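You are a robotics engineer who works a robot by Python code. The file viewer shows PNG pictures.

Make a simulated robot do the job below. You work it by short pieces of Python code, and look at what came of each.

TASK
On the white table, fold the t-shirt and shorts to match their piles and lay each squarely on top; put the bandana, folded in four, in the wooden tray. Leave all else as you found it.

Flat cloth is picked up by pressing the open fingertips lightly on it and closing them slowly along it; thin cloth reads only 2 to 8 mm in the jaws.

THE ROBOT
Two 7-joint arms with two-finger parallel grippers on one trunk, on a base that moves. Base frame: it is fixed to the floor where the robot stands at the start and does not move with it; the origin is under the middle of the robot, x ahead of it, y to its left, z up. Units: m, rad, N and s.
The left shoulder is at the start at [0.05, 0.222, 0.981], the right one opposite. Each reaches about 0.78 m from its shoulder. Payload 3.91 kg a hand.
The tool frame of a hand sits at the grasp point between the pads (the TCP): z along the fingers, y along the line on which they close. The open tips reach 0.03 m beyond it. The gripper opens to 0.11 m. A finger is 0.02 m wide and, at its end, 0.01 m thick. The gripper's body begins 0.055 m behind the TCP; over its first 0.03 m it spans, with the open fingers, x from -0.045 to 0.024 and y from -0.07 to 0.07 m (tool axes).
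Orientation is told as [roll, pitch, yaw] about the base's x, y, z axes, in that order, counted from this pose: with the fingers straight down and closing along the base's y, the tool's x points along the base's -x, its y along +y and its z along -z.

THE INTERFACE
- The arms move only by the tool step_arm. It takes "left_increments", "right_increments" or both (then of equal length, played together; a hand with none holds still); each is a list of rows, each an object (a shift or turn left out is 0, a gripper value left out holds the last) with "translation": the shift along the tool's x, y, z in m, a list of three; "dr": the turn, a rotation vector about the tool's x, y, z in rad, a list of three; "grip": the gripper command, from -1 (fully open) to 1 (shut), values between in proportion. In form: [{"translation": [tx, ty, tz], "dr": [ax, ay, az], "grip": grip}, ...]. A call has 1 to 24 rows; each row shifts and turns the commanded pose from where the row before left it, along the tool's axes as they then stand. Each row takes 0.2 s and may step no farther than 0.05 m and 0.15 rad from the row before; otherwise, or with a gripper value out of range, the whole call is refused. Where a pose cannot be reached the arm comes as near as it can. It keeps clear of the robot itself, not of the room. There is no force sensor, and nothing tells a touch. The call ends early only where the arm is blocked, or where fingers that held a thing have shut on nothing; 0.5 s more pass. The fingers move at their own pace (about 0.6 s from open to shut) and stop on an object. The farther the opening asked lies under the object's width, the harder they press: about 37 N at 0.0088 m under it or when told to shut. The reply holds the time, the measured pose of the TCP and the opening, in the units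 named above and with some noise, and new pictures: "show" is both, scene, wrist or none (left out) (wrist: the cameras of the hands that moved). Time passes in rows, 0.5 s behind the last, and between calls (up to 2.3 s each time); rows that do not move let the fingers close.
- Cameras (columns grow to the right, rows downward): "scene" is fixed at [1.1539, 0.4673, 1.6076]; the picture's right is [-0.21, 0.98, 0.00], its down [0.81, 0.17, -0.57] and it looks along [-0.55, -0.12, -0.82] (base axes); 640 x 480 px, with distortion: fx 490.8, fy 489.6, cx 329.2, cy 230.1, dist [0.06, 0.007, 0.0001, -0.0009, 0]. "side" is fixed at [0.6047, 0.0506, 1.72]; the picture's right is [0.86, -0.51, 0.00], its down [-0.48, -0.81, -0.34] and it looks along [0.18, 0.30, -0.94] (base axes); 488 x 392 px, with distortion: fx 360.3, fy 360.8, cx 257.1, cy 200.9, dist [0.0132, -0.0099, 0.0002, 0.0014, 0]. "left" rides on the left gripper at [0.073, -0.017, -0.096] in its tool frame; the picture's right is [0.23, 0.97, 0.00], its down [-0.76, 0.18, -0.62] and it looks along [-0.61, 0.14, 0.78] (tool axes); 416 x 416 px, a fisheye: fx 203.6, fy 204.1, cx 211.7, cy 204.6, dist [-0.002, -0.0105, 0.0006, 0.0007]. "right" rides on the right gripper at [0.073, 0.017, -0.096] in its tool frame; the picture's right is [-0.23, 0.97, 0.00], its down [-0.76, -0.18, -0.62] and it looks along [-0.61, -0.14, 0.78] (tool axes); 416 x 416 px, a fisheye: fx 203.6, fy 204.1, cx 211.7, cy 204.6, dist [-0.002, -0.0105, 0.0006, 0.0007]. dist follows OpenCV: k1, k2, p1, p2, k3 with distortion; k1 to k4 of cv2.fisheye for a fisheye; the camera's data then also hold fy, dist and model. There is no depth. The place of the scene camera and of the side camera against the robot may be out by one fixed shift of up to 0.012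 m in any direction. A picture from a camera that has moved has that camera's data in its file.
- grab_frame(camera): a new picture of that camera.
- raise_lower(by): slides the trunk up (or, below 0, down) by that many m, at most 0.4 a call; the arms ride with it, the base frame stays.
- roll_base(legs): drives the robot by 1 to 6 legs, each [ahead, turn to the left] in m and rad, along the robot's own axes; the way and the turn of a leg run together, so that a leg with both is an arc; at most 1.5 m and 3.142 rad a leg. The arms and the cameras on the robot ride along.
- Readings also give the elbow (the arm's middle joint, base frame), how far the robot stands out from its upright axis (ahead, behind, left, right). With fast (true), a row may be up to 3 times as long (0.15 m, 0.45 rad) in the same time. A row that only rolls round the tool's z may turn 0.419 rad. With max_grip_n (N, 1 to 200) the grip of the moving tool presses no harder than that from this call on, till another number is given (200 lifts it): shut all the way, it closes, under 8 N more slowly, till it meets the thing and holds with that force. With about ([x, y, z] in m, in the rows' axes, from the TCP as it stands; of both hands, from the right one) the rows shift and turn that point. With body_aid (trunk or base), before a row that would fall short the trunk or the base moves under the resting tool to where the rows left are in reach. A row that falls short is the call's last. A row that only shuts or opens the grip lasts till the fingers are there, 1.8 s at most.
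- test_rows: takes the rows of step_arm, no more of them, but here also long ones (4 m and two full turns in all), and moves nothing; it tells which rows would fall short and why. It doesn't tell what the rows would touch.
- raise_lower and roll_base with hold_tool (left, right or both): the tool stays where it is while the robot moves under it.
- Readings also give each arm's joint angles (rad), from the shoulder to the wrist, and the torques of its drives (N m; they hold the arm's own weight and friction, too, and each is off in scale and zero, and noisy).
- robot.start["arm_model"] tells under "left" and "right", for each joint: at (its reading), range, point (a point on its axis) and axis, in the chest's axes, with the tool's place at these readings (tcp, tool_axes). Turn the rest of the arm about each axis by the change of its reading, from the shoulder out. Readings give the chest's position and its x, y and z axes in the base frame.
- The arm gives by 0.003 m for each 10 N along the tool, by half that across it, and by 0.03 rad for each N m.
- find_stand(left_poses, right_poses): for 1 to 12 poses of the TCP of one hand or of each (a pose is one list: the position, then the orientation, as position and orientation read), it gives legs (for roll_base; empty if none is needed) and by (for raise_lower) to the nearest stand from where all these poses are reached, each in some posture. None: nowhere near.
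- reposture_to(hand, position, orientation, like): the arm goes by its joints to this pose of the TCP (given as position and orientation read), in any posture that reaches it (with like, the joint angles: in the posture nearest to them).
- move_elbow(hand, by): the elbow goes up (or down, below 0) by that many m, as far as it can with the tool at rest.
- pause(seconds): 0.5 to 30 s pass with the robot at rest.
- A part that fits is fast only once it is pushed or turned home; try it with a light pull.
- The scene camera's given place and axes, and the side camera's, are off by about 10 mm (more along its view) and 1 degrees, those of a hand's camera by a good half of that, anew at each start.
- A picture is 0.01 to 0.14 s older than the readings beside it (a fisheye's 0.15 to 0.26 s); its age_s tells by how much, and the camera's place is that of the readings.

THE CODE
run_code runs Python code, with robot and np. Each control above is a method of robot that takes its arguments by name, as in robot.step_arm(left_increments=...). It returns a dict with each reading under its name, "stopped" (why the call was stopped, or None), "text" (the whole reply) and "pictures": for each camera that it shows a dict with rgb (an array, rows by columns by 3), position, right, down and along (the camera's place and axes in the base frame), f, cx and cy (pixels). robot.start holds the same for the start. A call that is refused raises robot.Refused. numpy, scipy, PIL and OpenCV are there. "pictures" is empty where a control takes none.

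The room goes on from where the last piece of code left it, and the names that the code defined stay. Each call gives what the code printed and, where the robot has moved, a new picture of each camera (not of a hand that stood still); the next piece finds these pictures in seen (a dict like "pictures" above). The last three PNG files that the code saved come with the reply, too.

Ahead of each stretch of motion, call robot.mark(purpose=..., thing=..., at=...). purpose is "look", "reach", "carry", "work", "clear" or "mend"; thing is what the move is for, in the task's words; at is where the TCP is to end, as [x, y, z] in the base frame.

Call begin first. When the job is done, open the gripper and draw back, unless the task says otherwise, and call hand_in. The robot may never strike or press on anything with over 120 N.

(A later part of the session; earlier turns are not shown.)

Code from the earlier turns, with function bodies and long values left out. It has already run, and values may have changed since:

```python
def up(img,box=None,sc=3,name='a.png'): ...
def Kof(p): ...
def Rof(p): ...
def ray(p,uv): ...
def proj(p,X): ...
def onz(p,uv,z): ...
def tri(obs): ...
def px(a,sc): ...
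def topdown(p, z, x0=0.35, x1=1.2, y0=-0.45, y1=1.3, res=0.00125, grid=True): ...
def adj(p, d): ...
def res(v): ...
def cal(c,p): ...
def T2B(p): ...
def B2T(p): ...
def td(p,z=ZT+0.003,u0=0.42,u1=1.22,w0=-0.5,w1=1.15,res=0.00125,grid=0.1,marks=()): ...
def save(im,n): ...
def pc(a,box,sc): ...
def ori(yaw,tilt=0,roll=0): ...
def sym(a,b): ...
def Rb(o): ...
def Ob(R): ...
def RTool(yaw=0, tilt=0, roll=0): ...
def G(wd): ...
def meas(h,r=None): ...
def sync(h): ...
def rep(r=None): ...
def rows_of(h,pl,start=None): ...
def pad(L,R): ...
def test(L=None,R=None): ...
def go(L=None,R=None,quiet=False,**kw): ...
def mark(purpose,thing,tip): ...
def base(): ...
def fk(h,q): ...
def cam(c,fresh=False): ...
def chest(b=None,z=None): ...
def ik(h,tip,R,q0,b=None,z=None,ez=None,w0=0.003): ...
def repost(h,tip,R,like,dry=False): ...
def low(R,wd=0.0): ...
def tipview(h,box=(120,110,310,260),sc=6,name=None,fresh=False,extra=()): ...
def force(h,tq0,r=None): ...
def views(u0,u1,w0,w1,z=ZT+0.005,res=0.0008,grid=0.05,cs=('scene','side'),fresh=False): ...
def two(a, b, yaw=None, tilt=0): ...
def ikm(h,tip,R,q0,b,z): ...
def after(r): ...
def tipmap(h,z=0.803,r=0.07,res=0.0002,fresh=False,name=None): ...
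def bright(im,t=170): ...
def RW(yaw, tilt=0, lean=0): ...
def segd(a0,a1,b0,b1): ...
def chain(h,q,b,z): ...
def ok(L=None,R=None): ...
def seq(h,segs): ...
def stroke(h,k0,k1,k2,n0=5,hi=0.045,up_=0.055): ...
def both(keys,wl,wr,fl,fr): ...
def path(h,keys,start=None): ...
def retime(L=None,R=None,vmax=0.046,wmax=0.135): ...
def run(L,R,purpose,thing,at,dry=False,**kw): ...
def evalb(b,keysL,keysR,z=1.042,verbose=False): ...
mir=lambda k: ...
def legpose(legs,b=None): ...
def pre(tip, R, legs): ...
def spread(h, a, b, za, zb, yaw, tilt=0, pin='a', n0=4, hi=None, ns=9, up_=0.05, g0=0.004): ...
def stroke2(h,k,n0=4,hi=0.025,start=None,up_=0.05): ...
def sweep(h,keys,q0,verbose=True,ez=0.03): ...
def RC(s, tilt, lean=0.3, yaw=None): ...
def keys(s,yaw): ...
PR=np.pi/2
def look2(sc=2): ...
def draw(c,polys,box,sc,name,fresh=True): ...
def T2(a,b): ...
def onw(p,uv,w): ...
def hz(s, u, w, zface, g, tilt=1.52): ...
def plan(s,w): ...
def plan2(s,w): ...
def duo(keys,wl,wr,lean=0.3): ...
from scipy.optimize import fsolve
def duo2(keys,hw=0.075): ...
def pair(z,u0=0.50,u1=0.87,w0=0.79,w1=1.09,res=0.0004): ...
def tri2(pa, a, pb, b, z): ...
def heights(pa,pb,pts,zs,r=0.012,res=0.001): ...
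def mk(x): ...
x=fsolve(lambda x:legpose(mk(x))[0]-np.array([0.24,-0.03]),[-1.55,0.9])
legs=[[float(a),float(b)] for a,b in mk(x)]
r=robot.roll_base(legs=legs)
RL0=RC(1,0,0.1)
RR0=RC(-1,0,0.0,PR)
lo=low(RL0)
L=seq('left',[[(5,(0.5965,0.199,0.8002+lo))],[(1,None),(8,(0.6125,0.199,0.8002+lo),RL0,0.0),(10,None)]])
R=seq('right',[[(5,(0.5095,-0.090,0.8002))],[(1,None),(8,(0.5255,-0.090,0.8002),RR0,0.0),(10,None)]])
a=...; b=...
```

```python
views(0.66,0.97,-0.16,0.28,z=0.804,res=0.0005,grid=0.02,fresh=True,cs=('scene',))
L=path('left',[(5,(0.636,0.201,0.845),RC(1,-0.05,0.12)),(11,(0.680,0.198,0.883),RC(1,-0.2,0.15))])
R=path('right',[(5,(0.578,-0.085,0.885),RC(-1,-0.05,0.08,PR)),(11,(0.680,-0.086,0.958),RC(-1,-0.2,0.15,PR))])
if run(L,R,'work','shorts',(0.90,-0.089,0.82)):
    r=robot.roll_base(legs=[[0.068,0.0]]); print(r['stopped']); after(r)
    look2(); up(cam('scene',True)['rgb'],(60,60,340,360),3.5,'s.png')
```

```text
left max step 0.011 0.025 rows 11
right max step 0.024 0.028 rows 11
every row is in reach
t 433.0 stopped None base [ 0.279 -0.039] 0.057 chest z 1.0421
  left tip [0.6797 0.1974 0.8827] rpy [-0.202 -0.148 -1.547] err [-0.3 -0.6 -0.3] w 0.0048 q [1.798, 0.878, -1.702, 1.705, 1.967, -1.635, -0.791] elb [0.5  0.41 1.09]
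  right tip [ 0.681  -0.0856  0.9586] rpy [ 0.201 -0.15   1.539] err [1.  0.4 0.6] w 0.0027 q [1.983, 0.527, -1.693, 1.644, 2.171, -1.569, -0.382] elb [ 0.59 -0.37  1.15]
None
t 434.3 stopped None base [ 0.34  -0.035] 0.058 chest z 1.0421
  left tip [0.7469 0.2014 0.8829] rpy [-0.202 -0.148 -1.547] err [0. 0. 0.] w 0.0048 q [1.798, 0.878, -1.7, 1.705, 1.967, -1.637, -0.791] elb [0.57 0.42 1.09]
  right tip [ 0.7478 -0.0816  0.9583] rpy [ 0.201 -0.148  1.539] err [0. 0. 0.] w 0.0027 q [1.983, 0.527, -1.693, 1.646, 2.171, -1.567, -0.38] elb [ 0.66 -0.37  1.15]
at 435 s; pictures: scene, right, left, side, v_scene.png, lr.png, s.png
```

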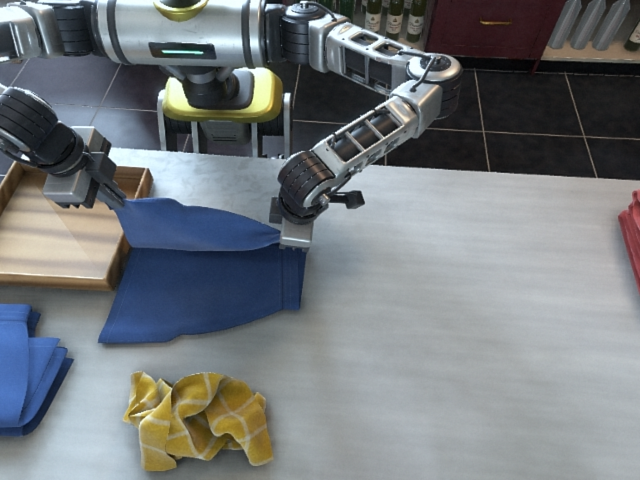

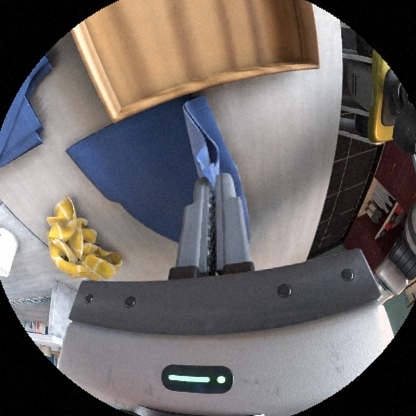

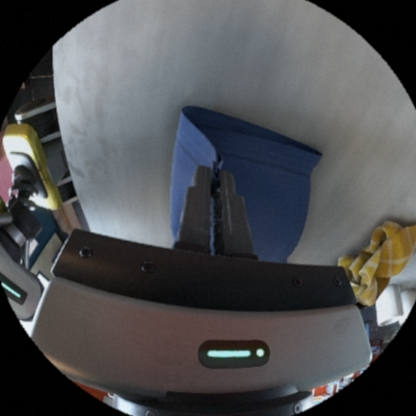

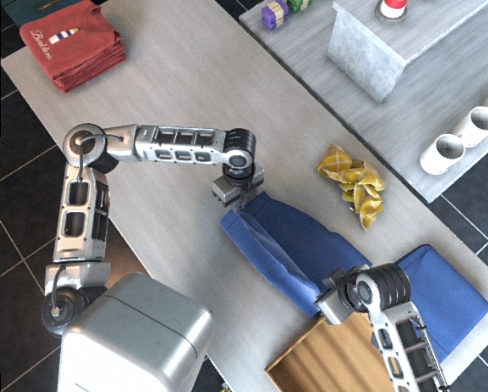

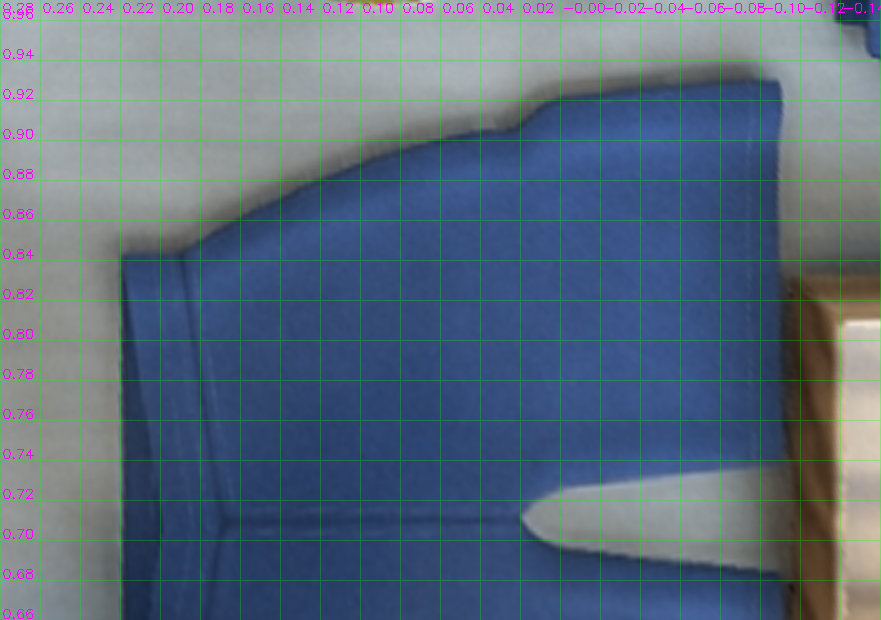

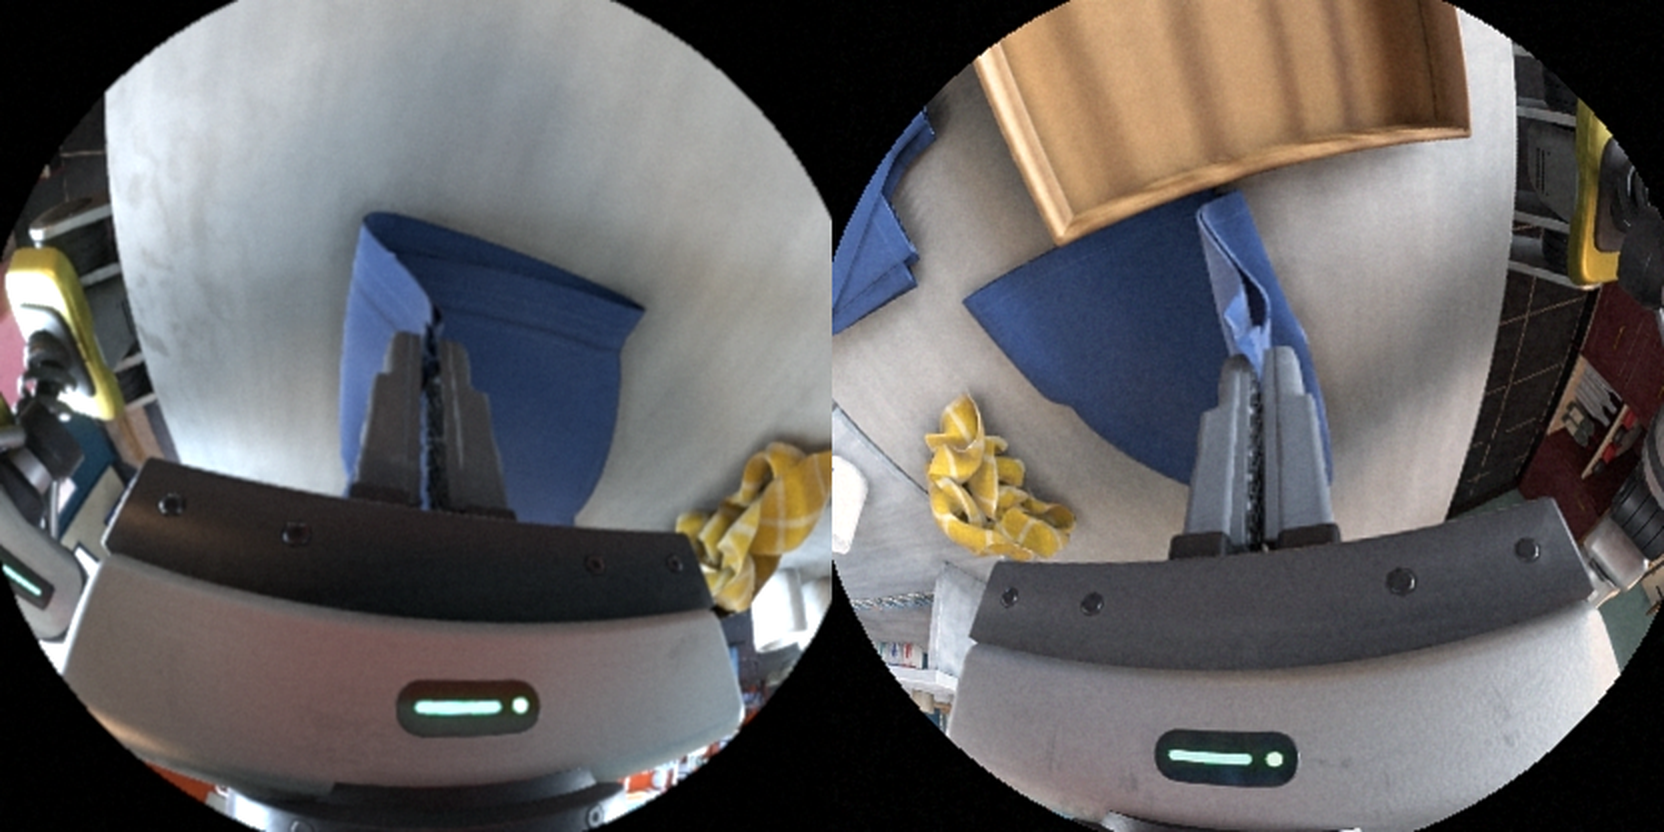

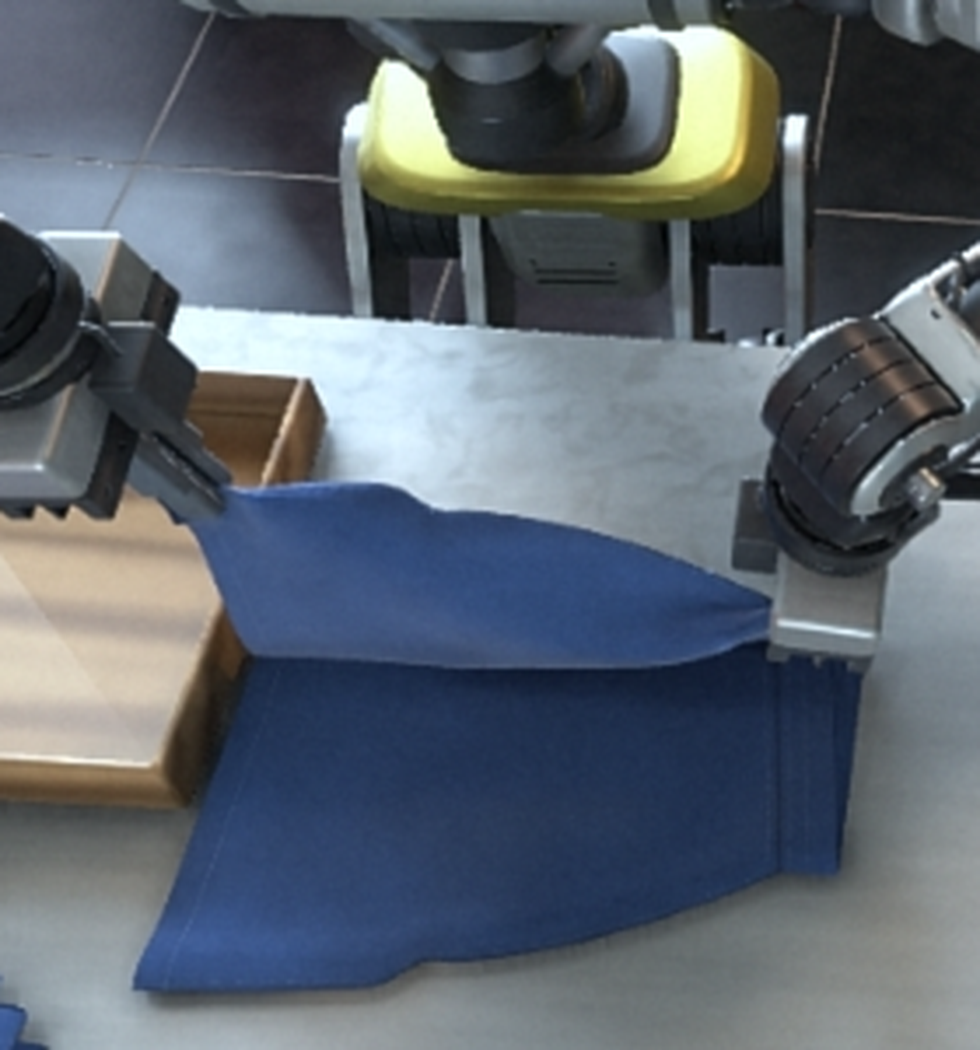

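```python
L=path('left',[(6,(0.783,0.200,0.858),RC(1,-0.38,0.1)),(13,(0.813,0.200,0.822),RC(1,-0.52,0.05))])
R=path('right',[(6,(0.830,-0.085,0.905),RC(-1,-0.25,0.25,PR)),(13,(0.897,-0.089,0.823),RC(-1,-0.25,0.35,PR))])
if run(L,R,'work','shorts',(0.897,-0.089,0.823)):
    look2(); views(0.66,0.97,-0.16,0.28,z=0.808,res=0.0005,grid=0.02,fresh=True)
```

```text
left max step 0.009 0.031 rows 13
right max step 0.018 0.019 rows 13
every row is in reach
t 438.3 stopped None base [ 0.34  -0.035] 0.058 chest z 1.042
  left tip [0.8126 0.1995 0.822 ] rpy [-0.515 -0.044 -1.542] err [-0.4 -0.5  0. ] w 0.0048 q [1.607, 0.428, -1.775, 0.93, 1.979, -1.885, -1.098] elb [0.65 0.31 1.05]
  right tip [ 0.8972 -0.0887  0.8235] rpy [ 0.263 -0.34   1.479] err [0.2 0.3 0.5] w 0.0027 q [1.588, 0.319, -1.695, 0.867, 2.091, -1.492, -0.958] elb [ 0.7  -0.31  1.04]
at 438 s; pictures: scene, right, left, side, lr.png, v_scene.png, v_side.png
```

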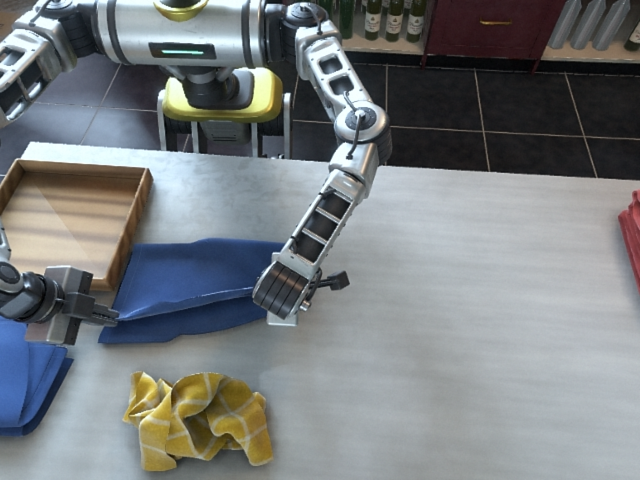

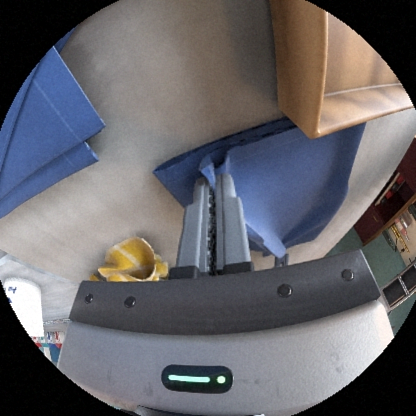

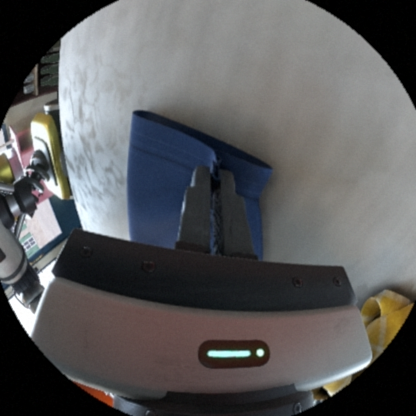

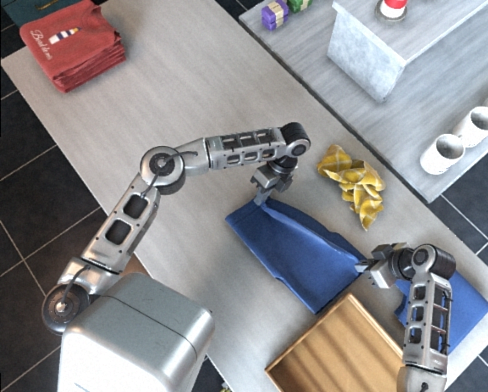

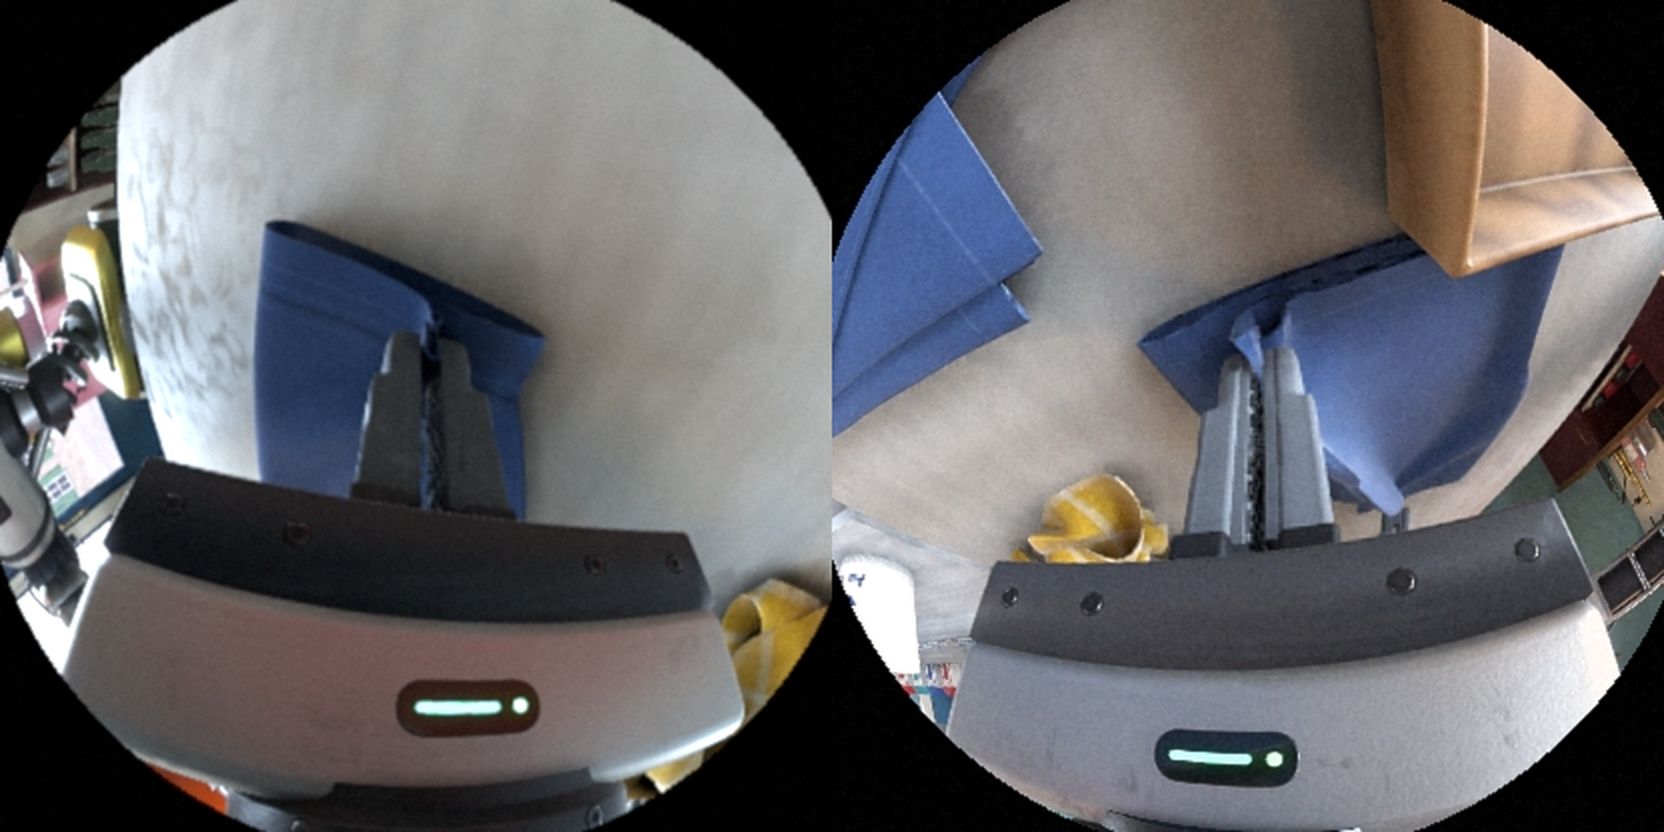

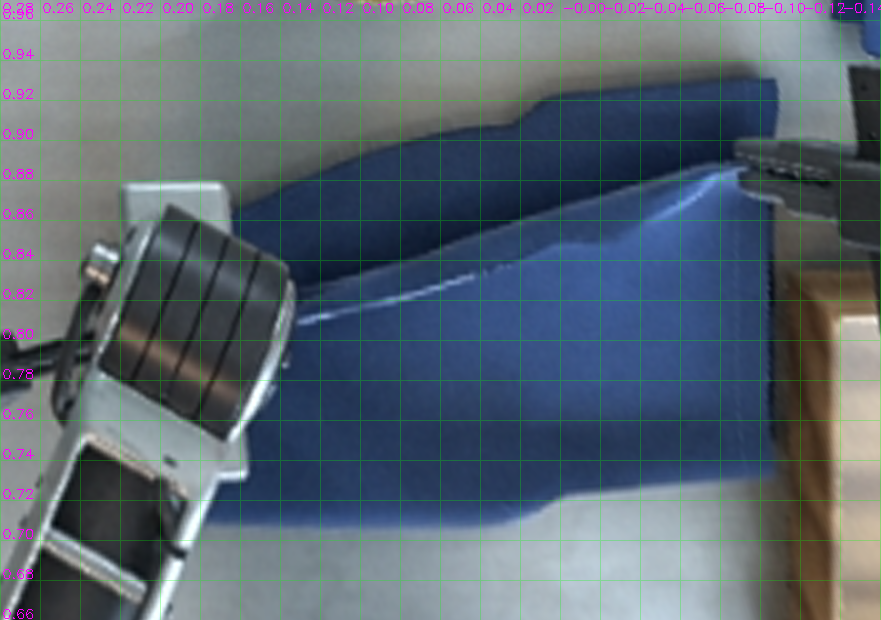

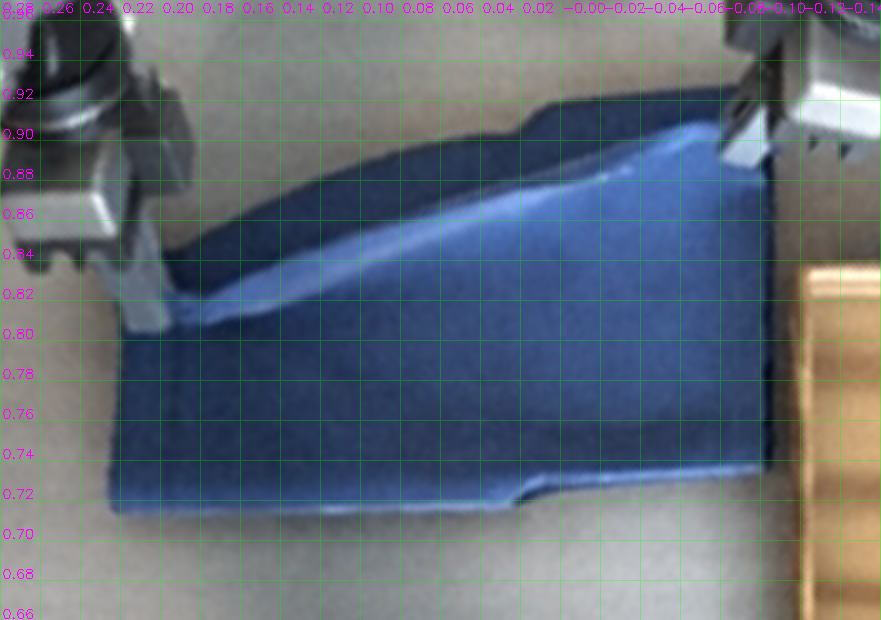

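```python
L=seq('left',[[(5,(0.833,0.200,0.824),RC(1,-0.25,0.05),0.042)],[(1,None),(5,(0.84,0.205,0.885),RC(1,-0.05,0.05))]])
R=seq('right',[[(5,(0.919,-0.089,0.824),RC(-1,-0.1,0.35,PR),0.045)],[(1,None),(5,(0.915,-0.09,0.885),RC(-1,0.05,0.3,PR))]])
if run(L,R,'work','shorts',(0.915,-0.09,0.885)):
    look2(); views(0.66,0.97,-0.16,0.28,z=0.808,res=0.0005,grid=0.02,fresh=True)
```

```text
left max step 0.021 0.054 rows 10
right max step 0.021 0.04 rows 10
every row is in reach
t 441.4 stopped None base [ 0.34  -0.035] 0.058 chest z 1.0419
  left tip [0.8392 0.2047 0.8843] rpy [-0.052 -0.052 -1.563] err [-0.8 -0.3 -0.7] w 0.0426 q [1.794, 0.675, -1.717, 1.395, 1.815, -1.604, -0.913] elb [0.61 0.37 1.09]
  right tip [ 0.9143 -0.0899  0.8851] rpy [-0.054 -0.3    1.584] err [-0.7  0.1  0.1] w 0.0447 q [1.763, 0.438, -1.728, 1.182, 1.939, -1.321, -0.81] elb [ 0.69 -0.35  1.09]
at 441 s; pictures: scene, right, left, side, lr.png, v_scene.png, v_side.png
```

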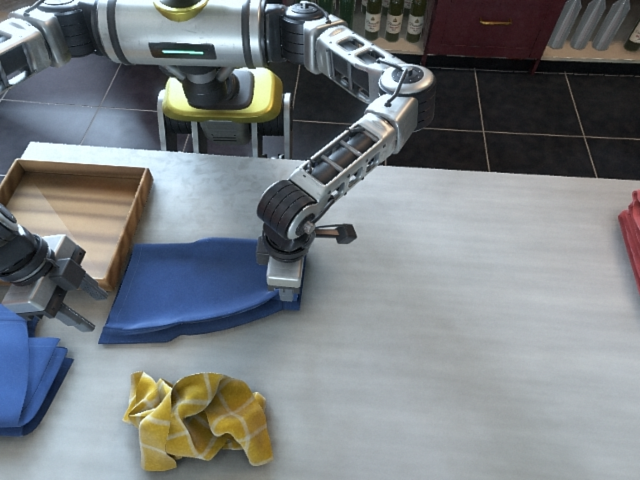

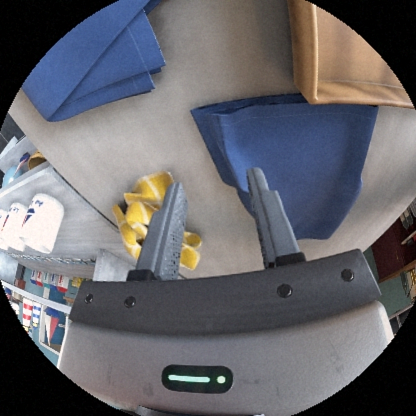

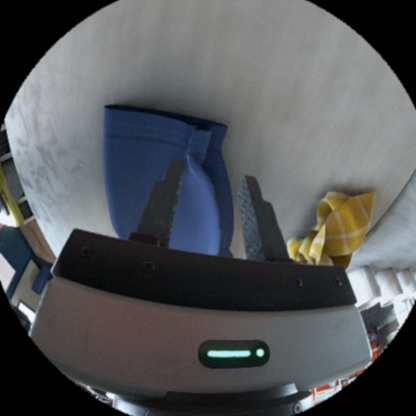

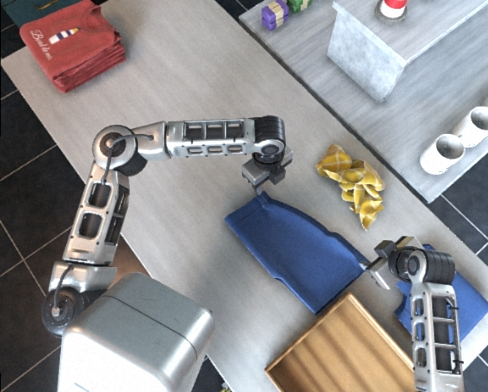

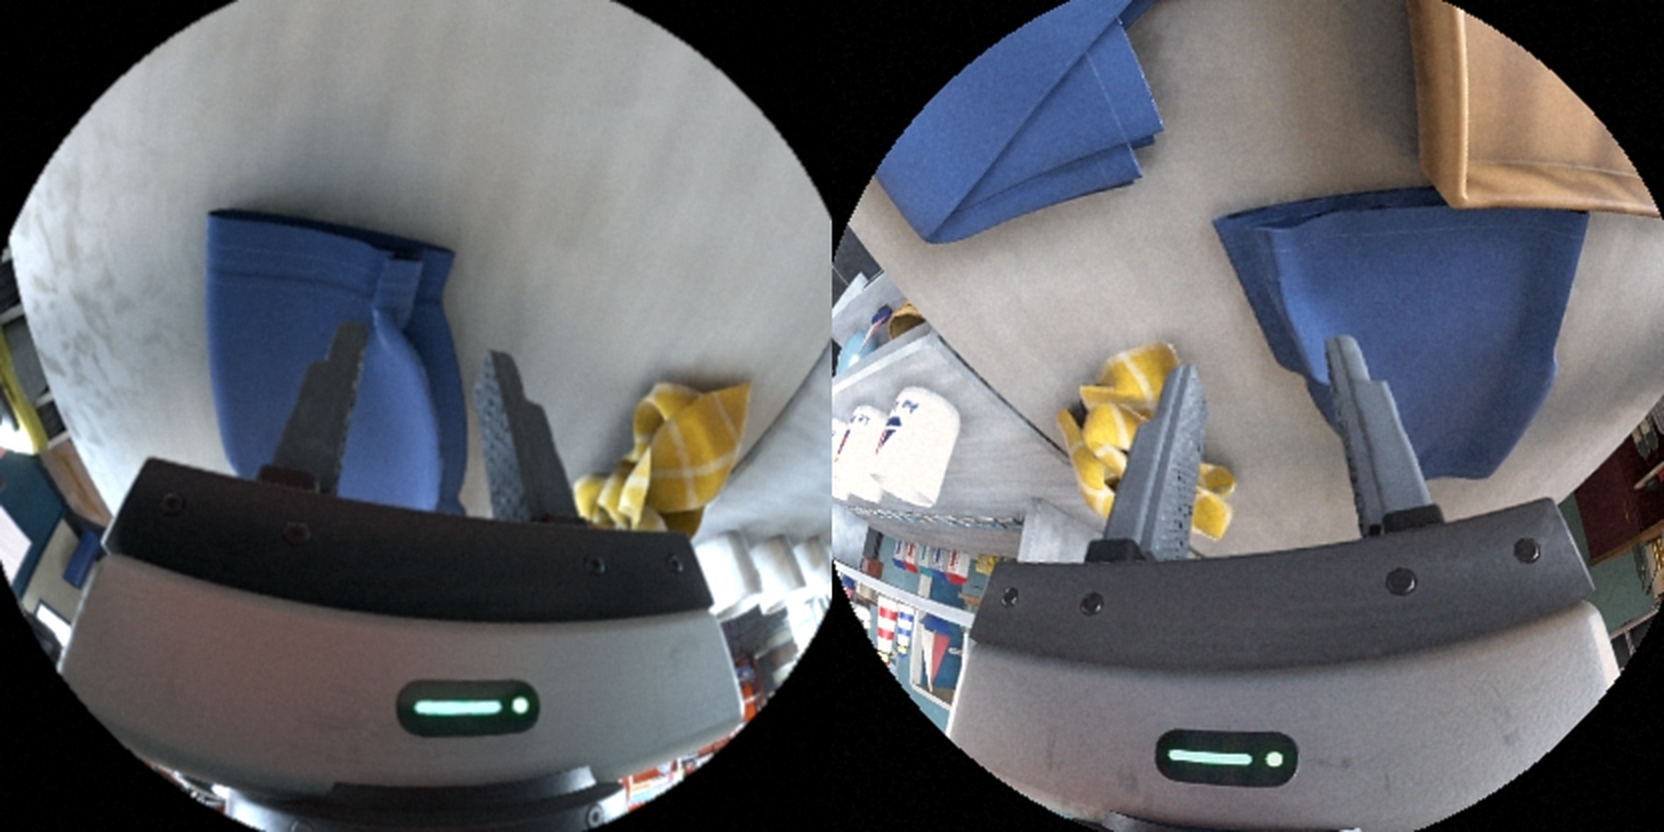

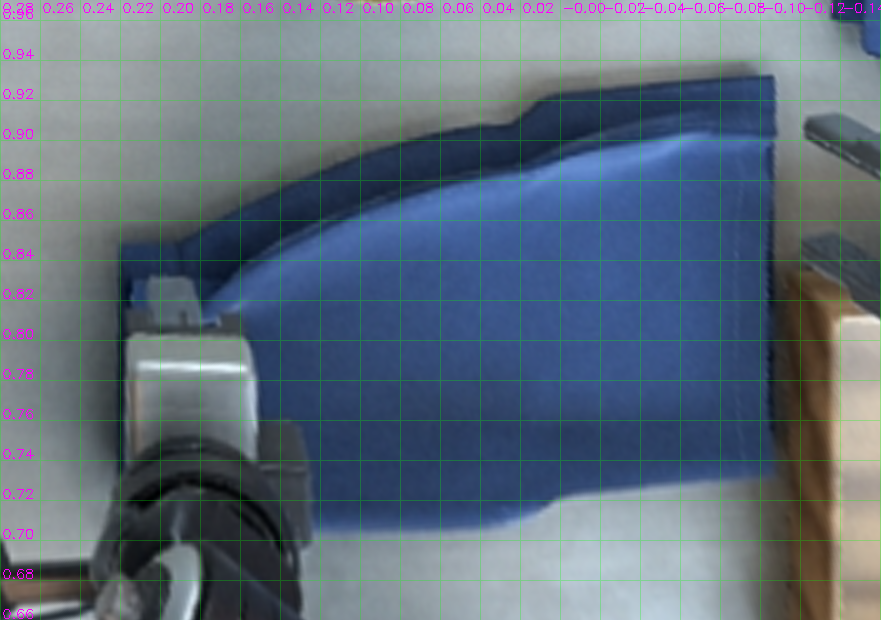

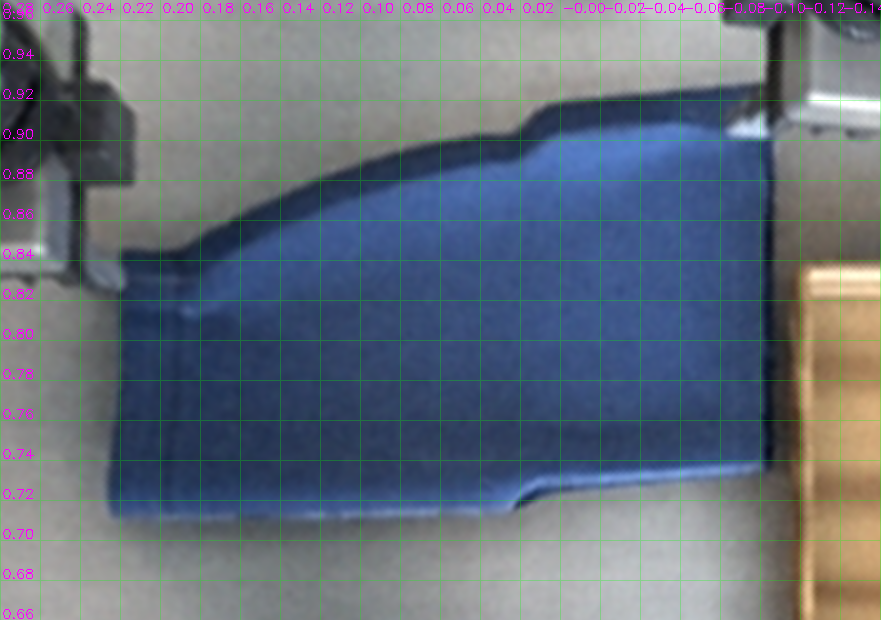

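```python
kl=spread('left',(0.772,0.197),(0.858,0.197),0.8042,0.8095,-np.pi/2,0.0,pin='a')
kr=spread('right',(0.848,-0.070),(0.938,-0.070),0.8028,0.8080,np.pi/2,0.0,pin='b')
L=stroke2('left',kl,n0=5,hi=0.03,up_=0.045);R=stroke2('right',kr,n0=5,hi=0.03,up_=0.045)
if run(L,R,'work','shorts',kl[2][0]):
    look2(); views(0.66,0.97,-0.16,0.28,z=0.808,res=0.0005,grid=0.02,fresh=True)
```

```text
left max step 0.02 0.026 rows 22
right max step 0.02 0.06 rows 22
every row is in reach
t 446.3 stopped None base [ 0.34  -0.035] 0.058 chest z 1.042
  left tip [0.8142 0.1967 0.8518] rpy [ 0.066  0.    -1.568] err [-0.8 -0.3 -0.1] w 0.0766 q [1.803, 0.768, -1.792, 1.682, 1.681, -1.45, -0.733] elb [0.59 0.4  1.09]
  right tip [ 0.8923 -0.0698  0.8501] rpy [-0.056 -0.002  1.568] err [-0.7  0.2 -0.3] w 0.0802 q [1.806, 0.246, -1.883, 1.189, 1.834, -1.395, -0.618] elb [ 0.7  -0.29  1.1 ]
at 446 s; pictures: scene, right, left, side, lr.png, v_scene.png, v_side.png
```

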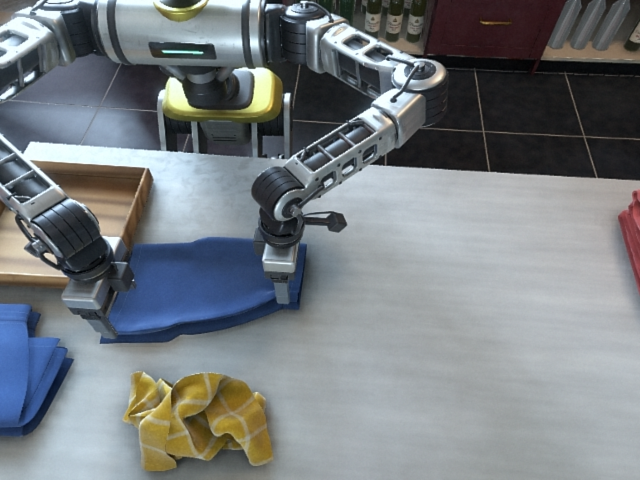

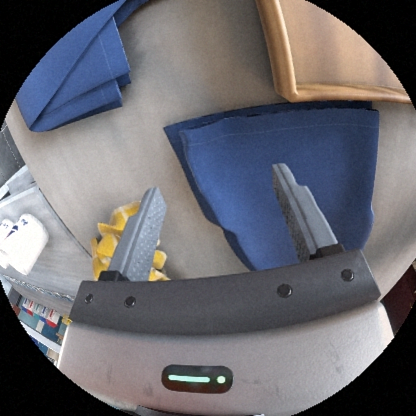

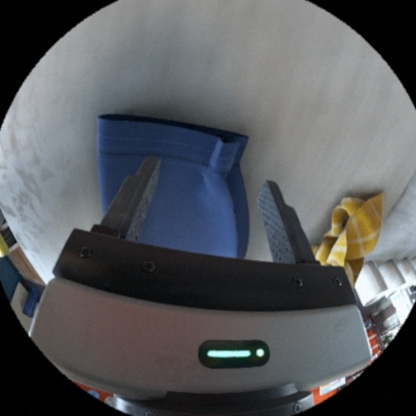

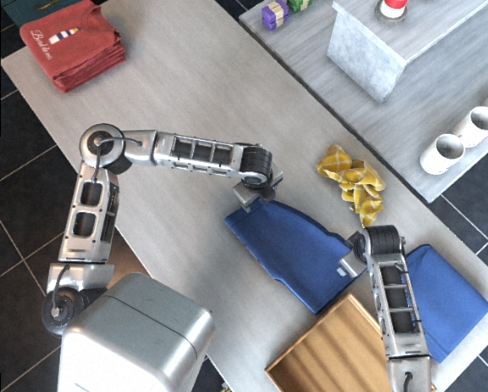

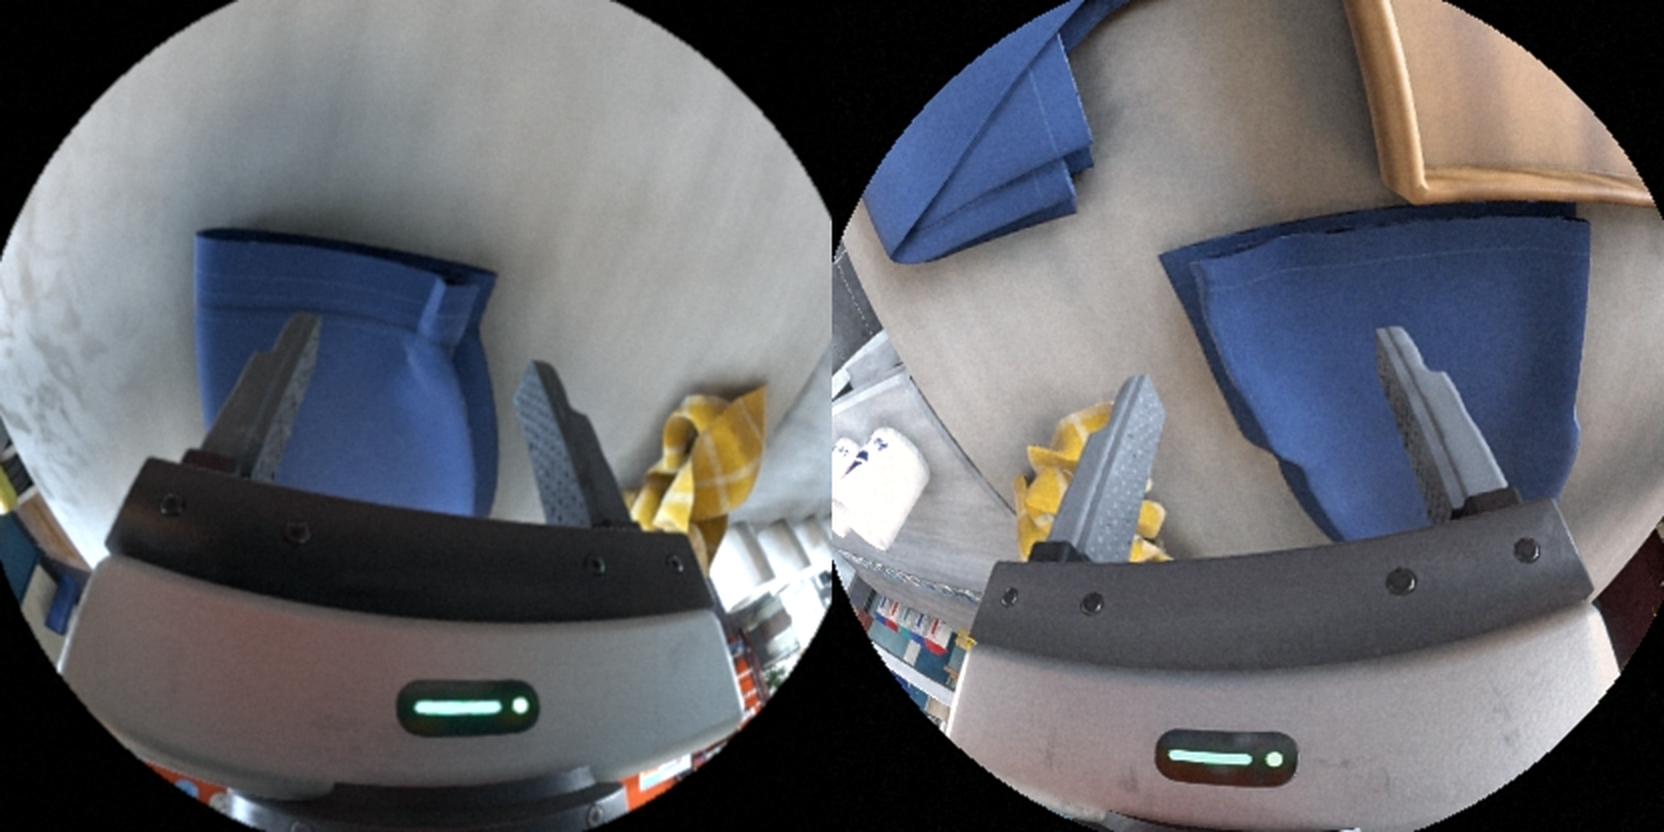

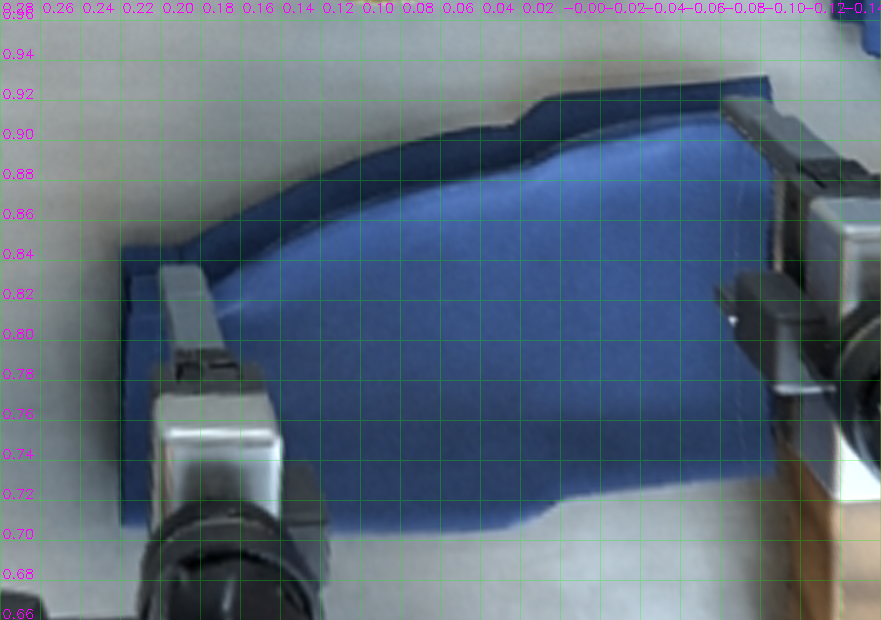

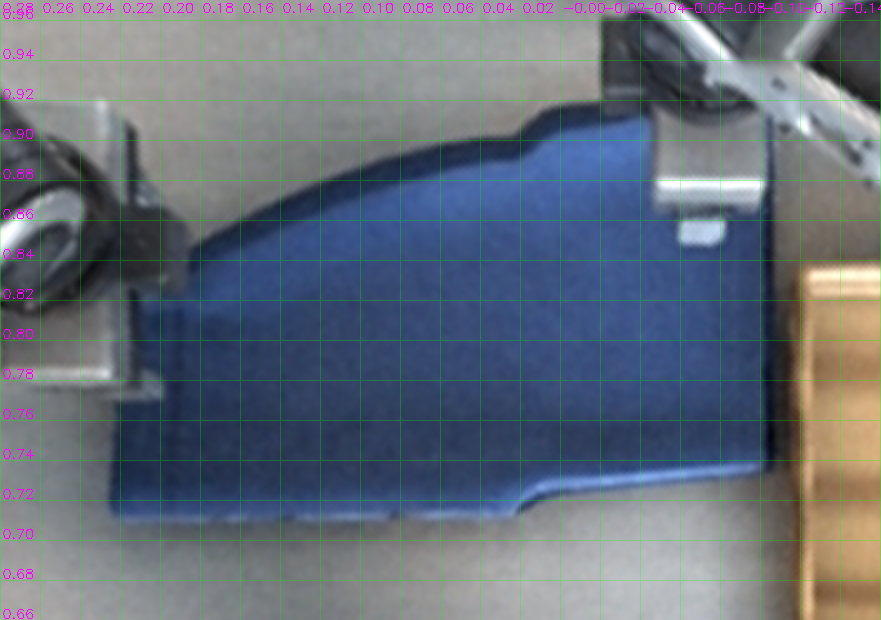

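```python
c_=np.array([0.723,-0.059])
def rot(p,th): 
    d=np.array(p)-c_; return c_+np.array([d[0]*np.cos(th)-d[1]*np.sin(th),d[0]*np.sin(th)+d[1]*np.cos(th)])
lo=0.01*np.sin(0.3)
pl0=(0.783,0.158);pr0=(0.815,-0.068);zl=0.8028+lo;zr=0.8028+lo
L=seq('left',[[(5,np.r_[pl0,0.835],RTool(-PR,-0.3),0.078),(8,np.r_[pl0,zl])],[(1,None)]])
R=seq('right',[[(5,np.r_[pr0,0.835],RTool(PR,0.3),0.08),(8,np.r_[pr0,zr])],[(1,None)]])
N=26
for i in range(1,N+1):
    a=i/N; a=0.5*a+0.5*(0.5-0.5*np.cos(np.pi*a)); th=a*PR
    L.append((np.r_[rot(pl0,th),zl],RTool(-PR+th,-0.3),0.078)); R.append((np.r_[rot(pr0,th),zr],RTool(PR+th,0.3),0.08))
print(L[-1][0],R[-1][0],[rot(p,PR).round(3) for p in[(0.712,0.219),(0.846,0.219),(0.733,-0.108),(0.93,-0.108)]])
L+=path('left',[(1,None),(5,L[-1][0]+[0.01,0.01,0.06])],L[-1]);R+=path('right',[(1,None),(5,R[-1][0]+[0,-0.01,0.075])],R[-1])
if run(L,R,'work','shorts',(0.506,0.0,0.805)):
    look2(); views(0.40,0.84,-0.16,0.24,z=0.808,res=0.0005,grid=0.02,fresh=True)
```

```text
[0.506     0.001     0.8057552] [0.732     0.033     0.8057552] [array([ 0.445, -0.07 ]), array([0.445, 0.064]), array([ 0.772, -0.049]), array([0.772, 0.148])]
left max step 0.021 0.078 rows 40
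right max step 0.025 0.078 rows 40
every row is in reach
t 455.1 stopped None base [ 0.34  -0.035] 0.058 chest z 1.0424
  left tip [0.5157 0.0105 0.8648] rpy [0.003 0.3   0.005] err [-0.3 -0.5 -0.9] w 0.0766 q [1.847, 0.339, -1.653, 2.32, 2.065, -1.318, 1.838] elb [0.65 0.29 1.12]
  right tip [0.7312 0.023  0.8808] rpy [ 0.    -0.295  3.141] err [-0.8  0.   0. ] w 0.0802 q [1.73, 0.115, -1.623, 1.37, 2.018, -1.644, -1.82] elb [ 0.7  -0.25  1.09]
at 455 s; pictures: scene, right, left, side, lr.png, v_scene.png, v_side.png
```

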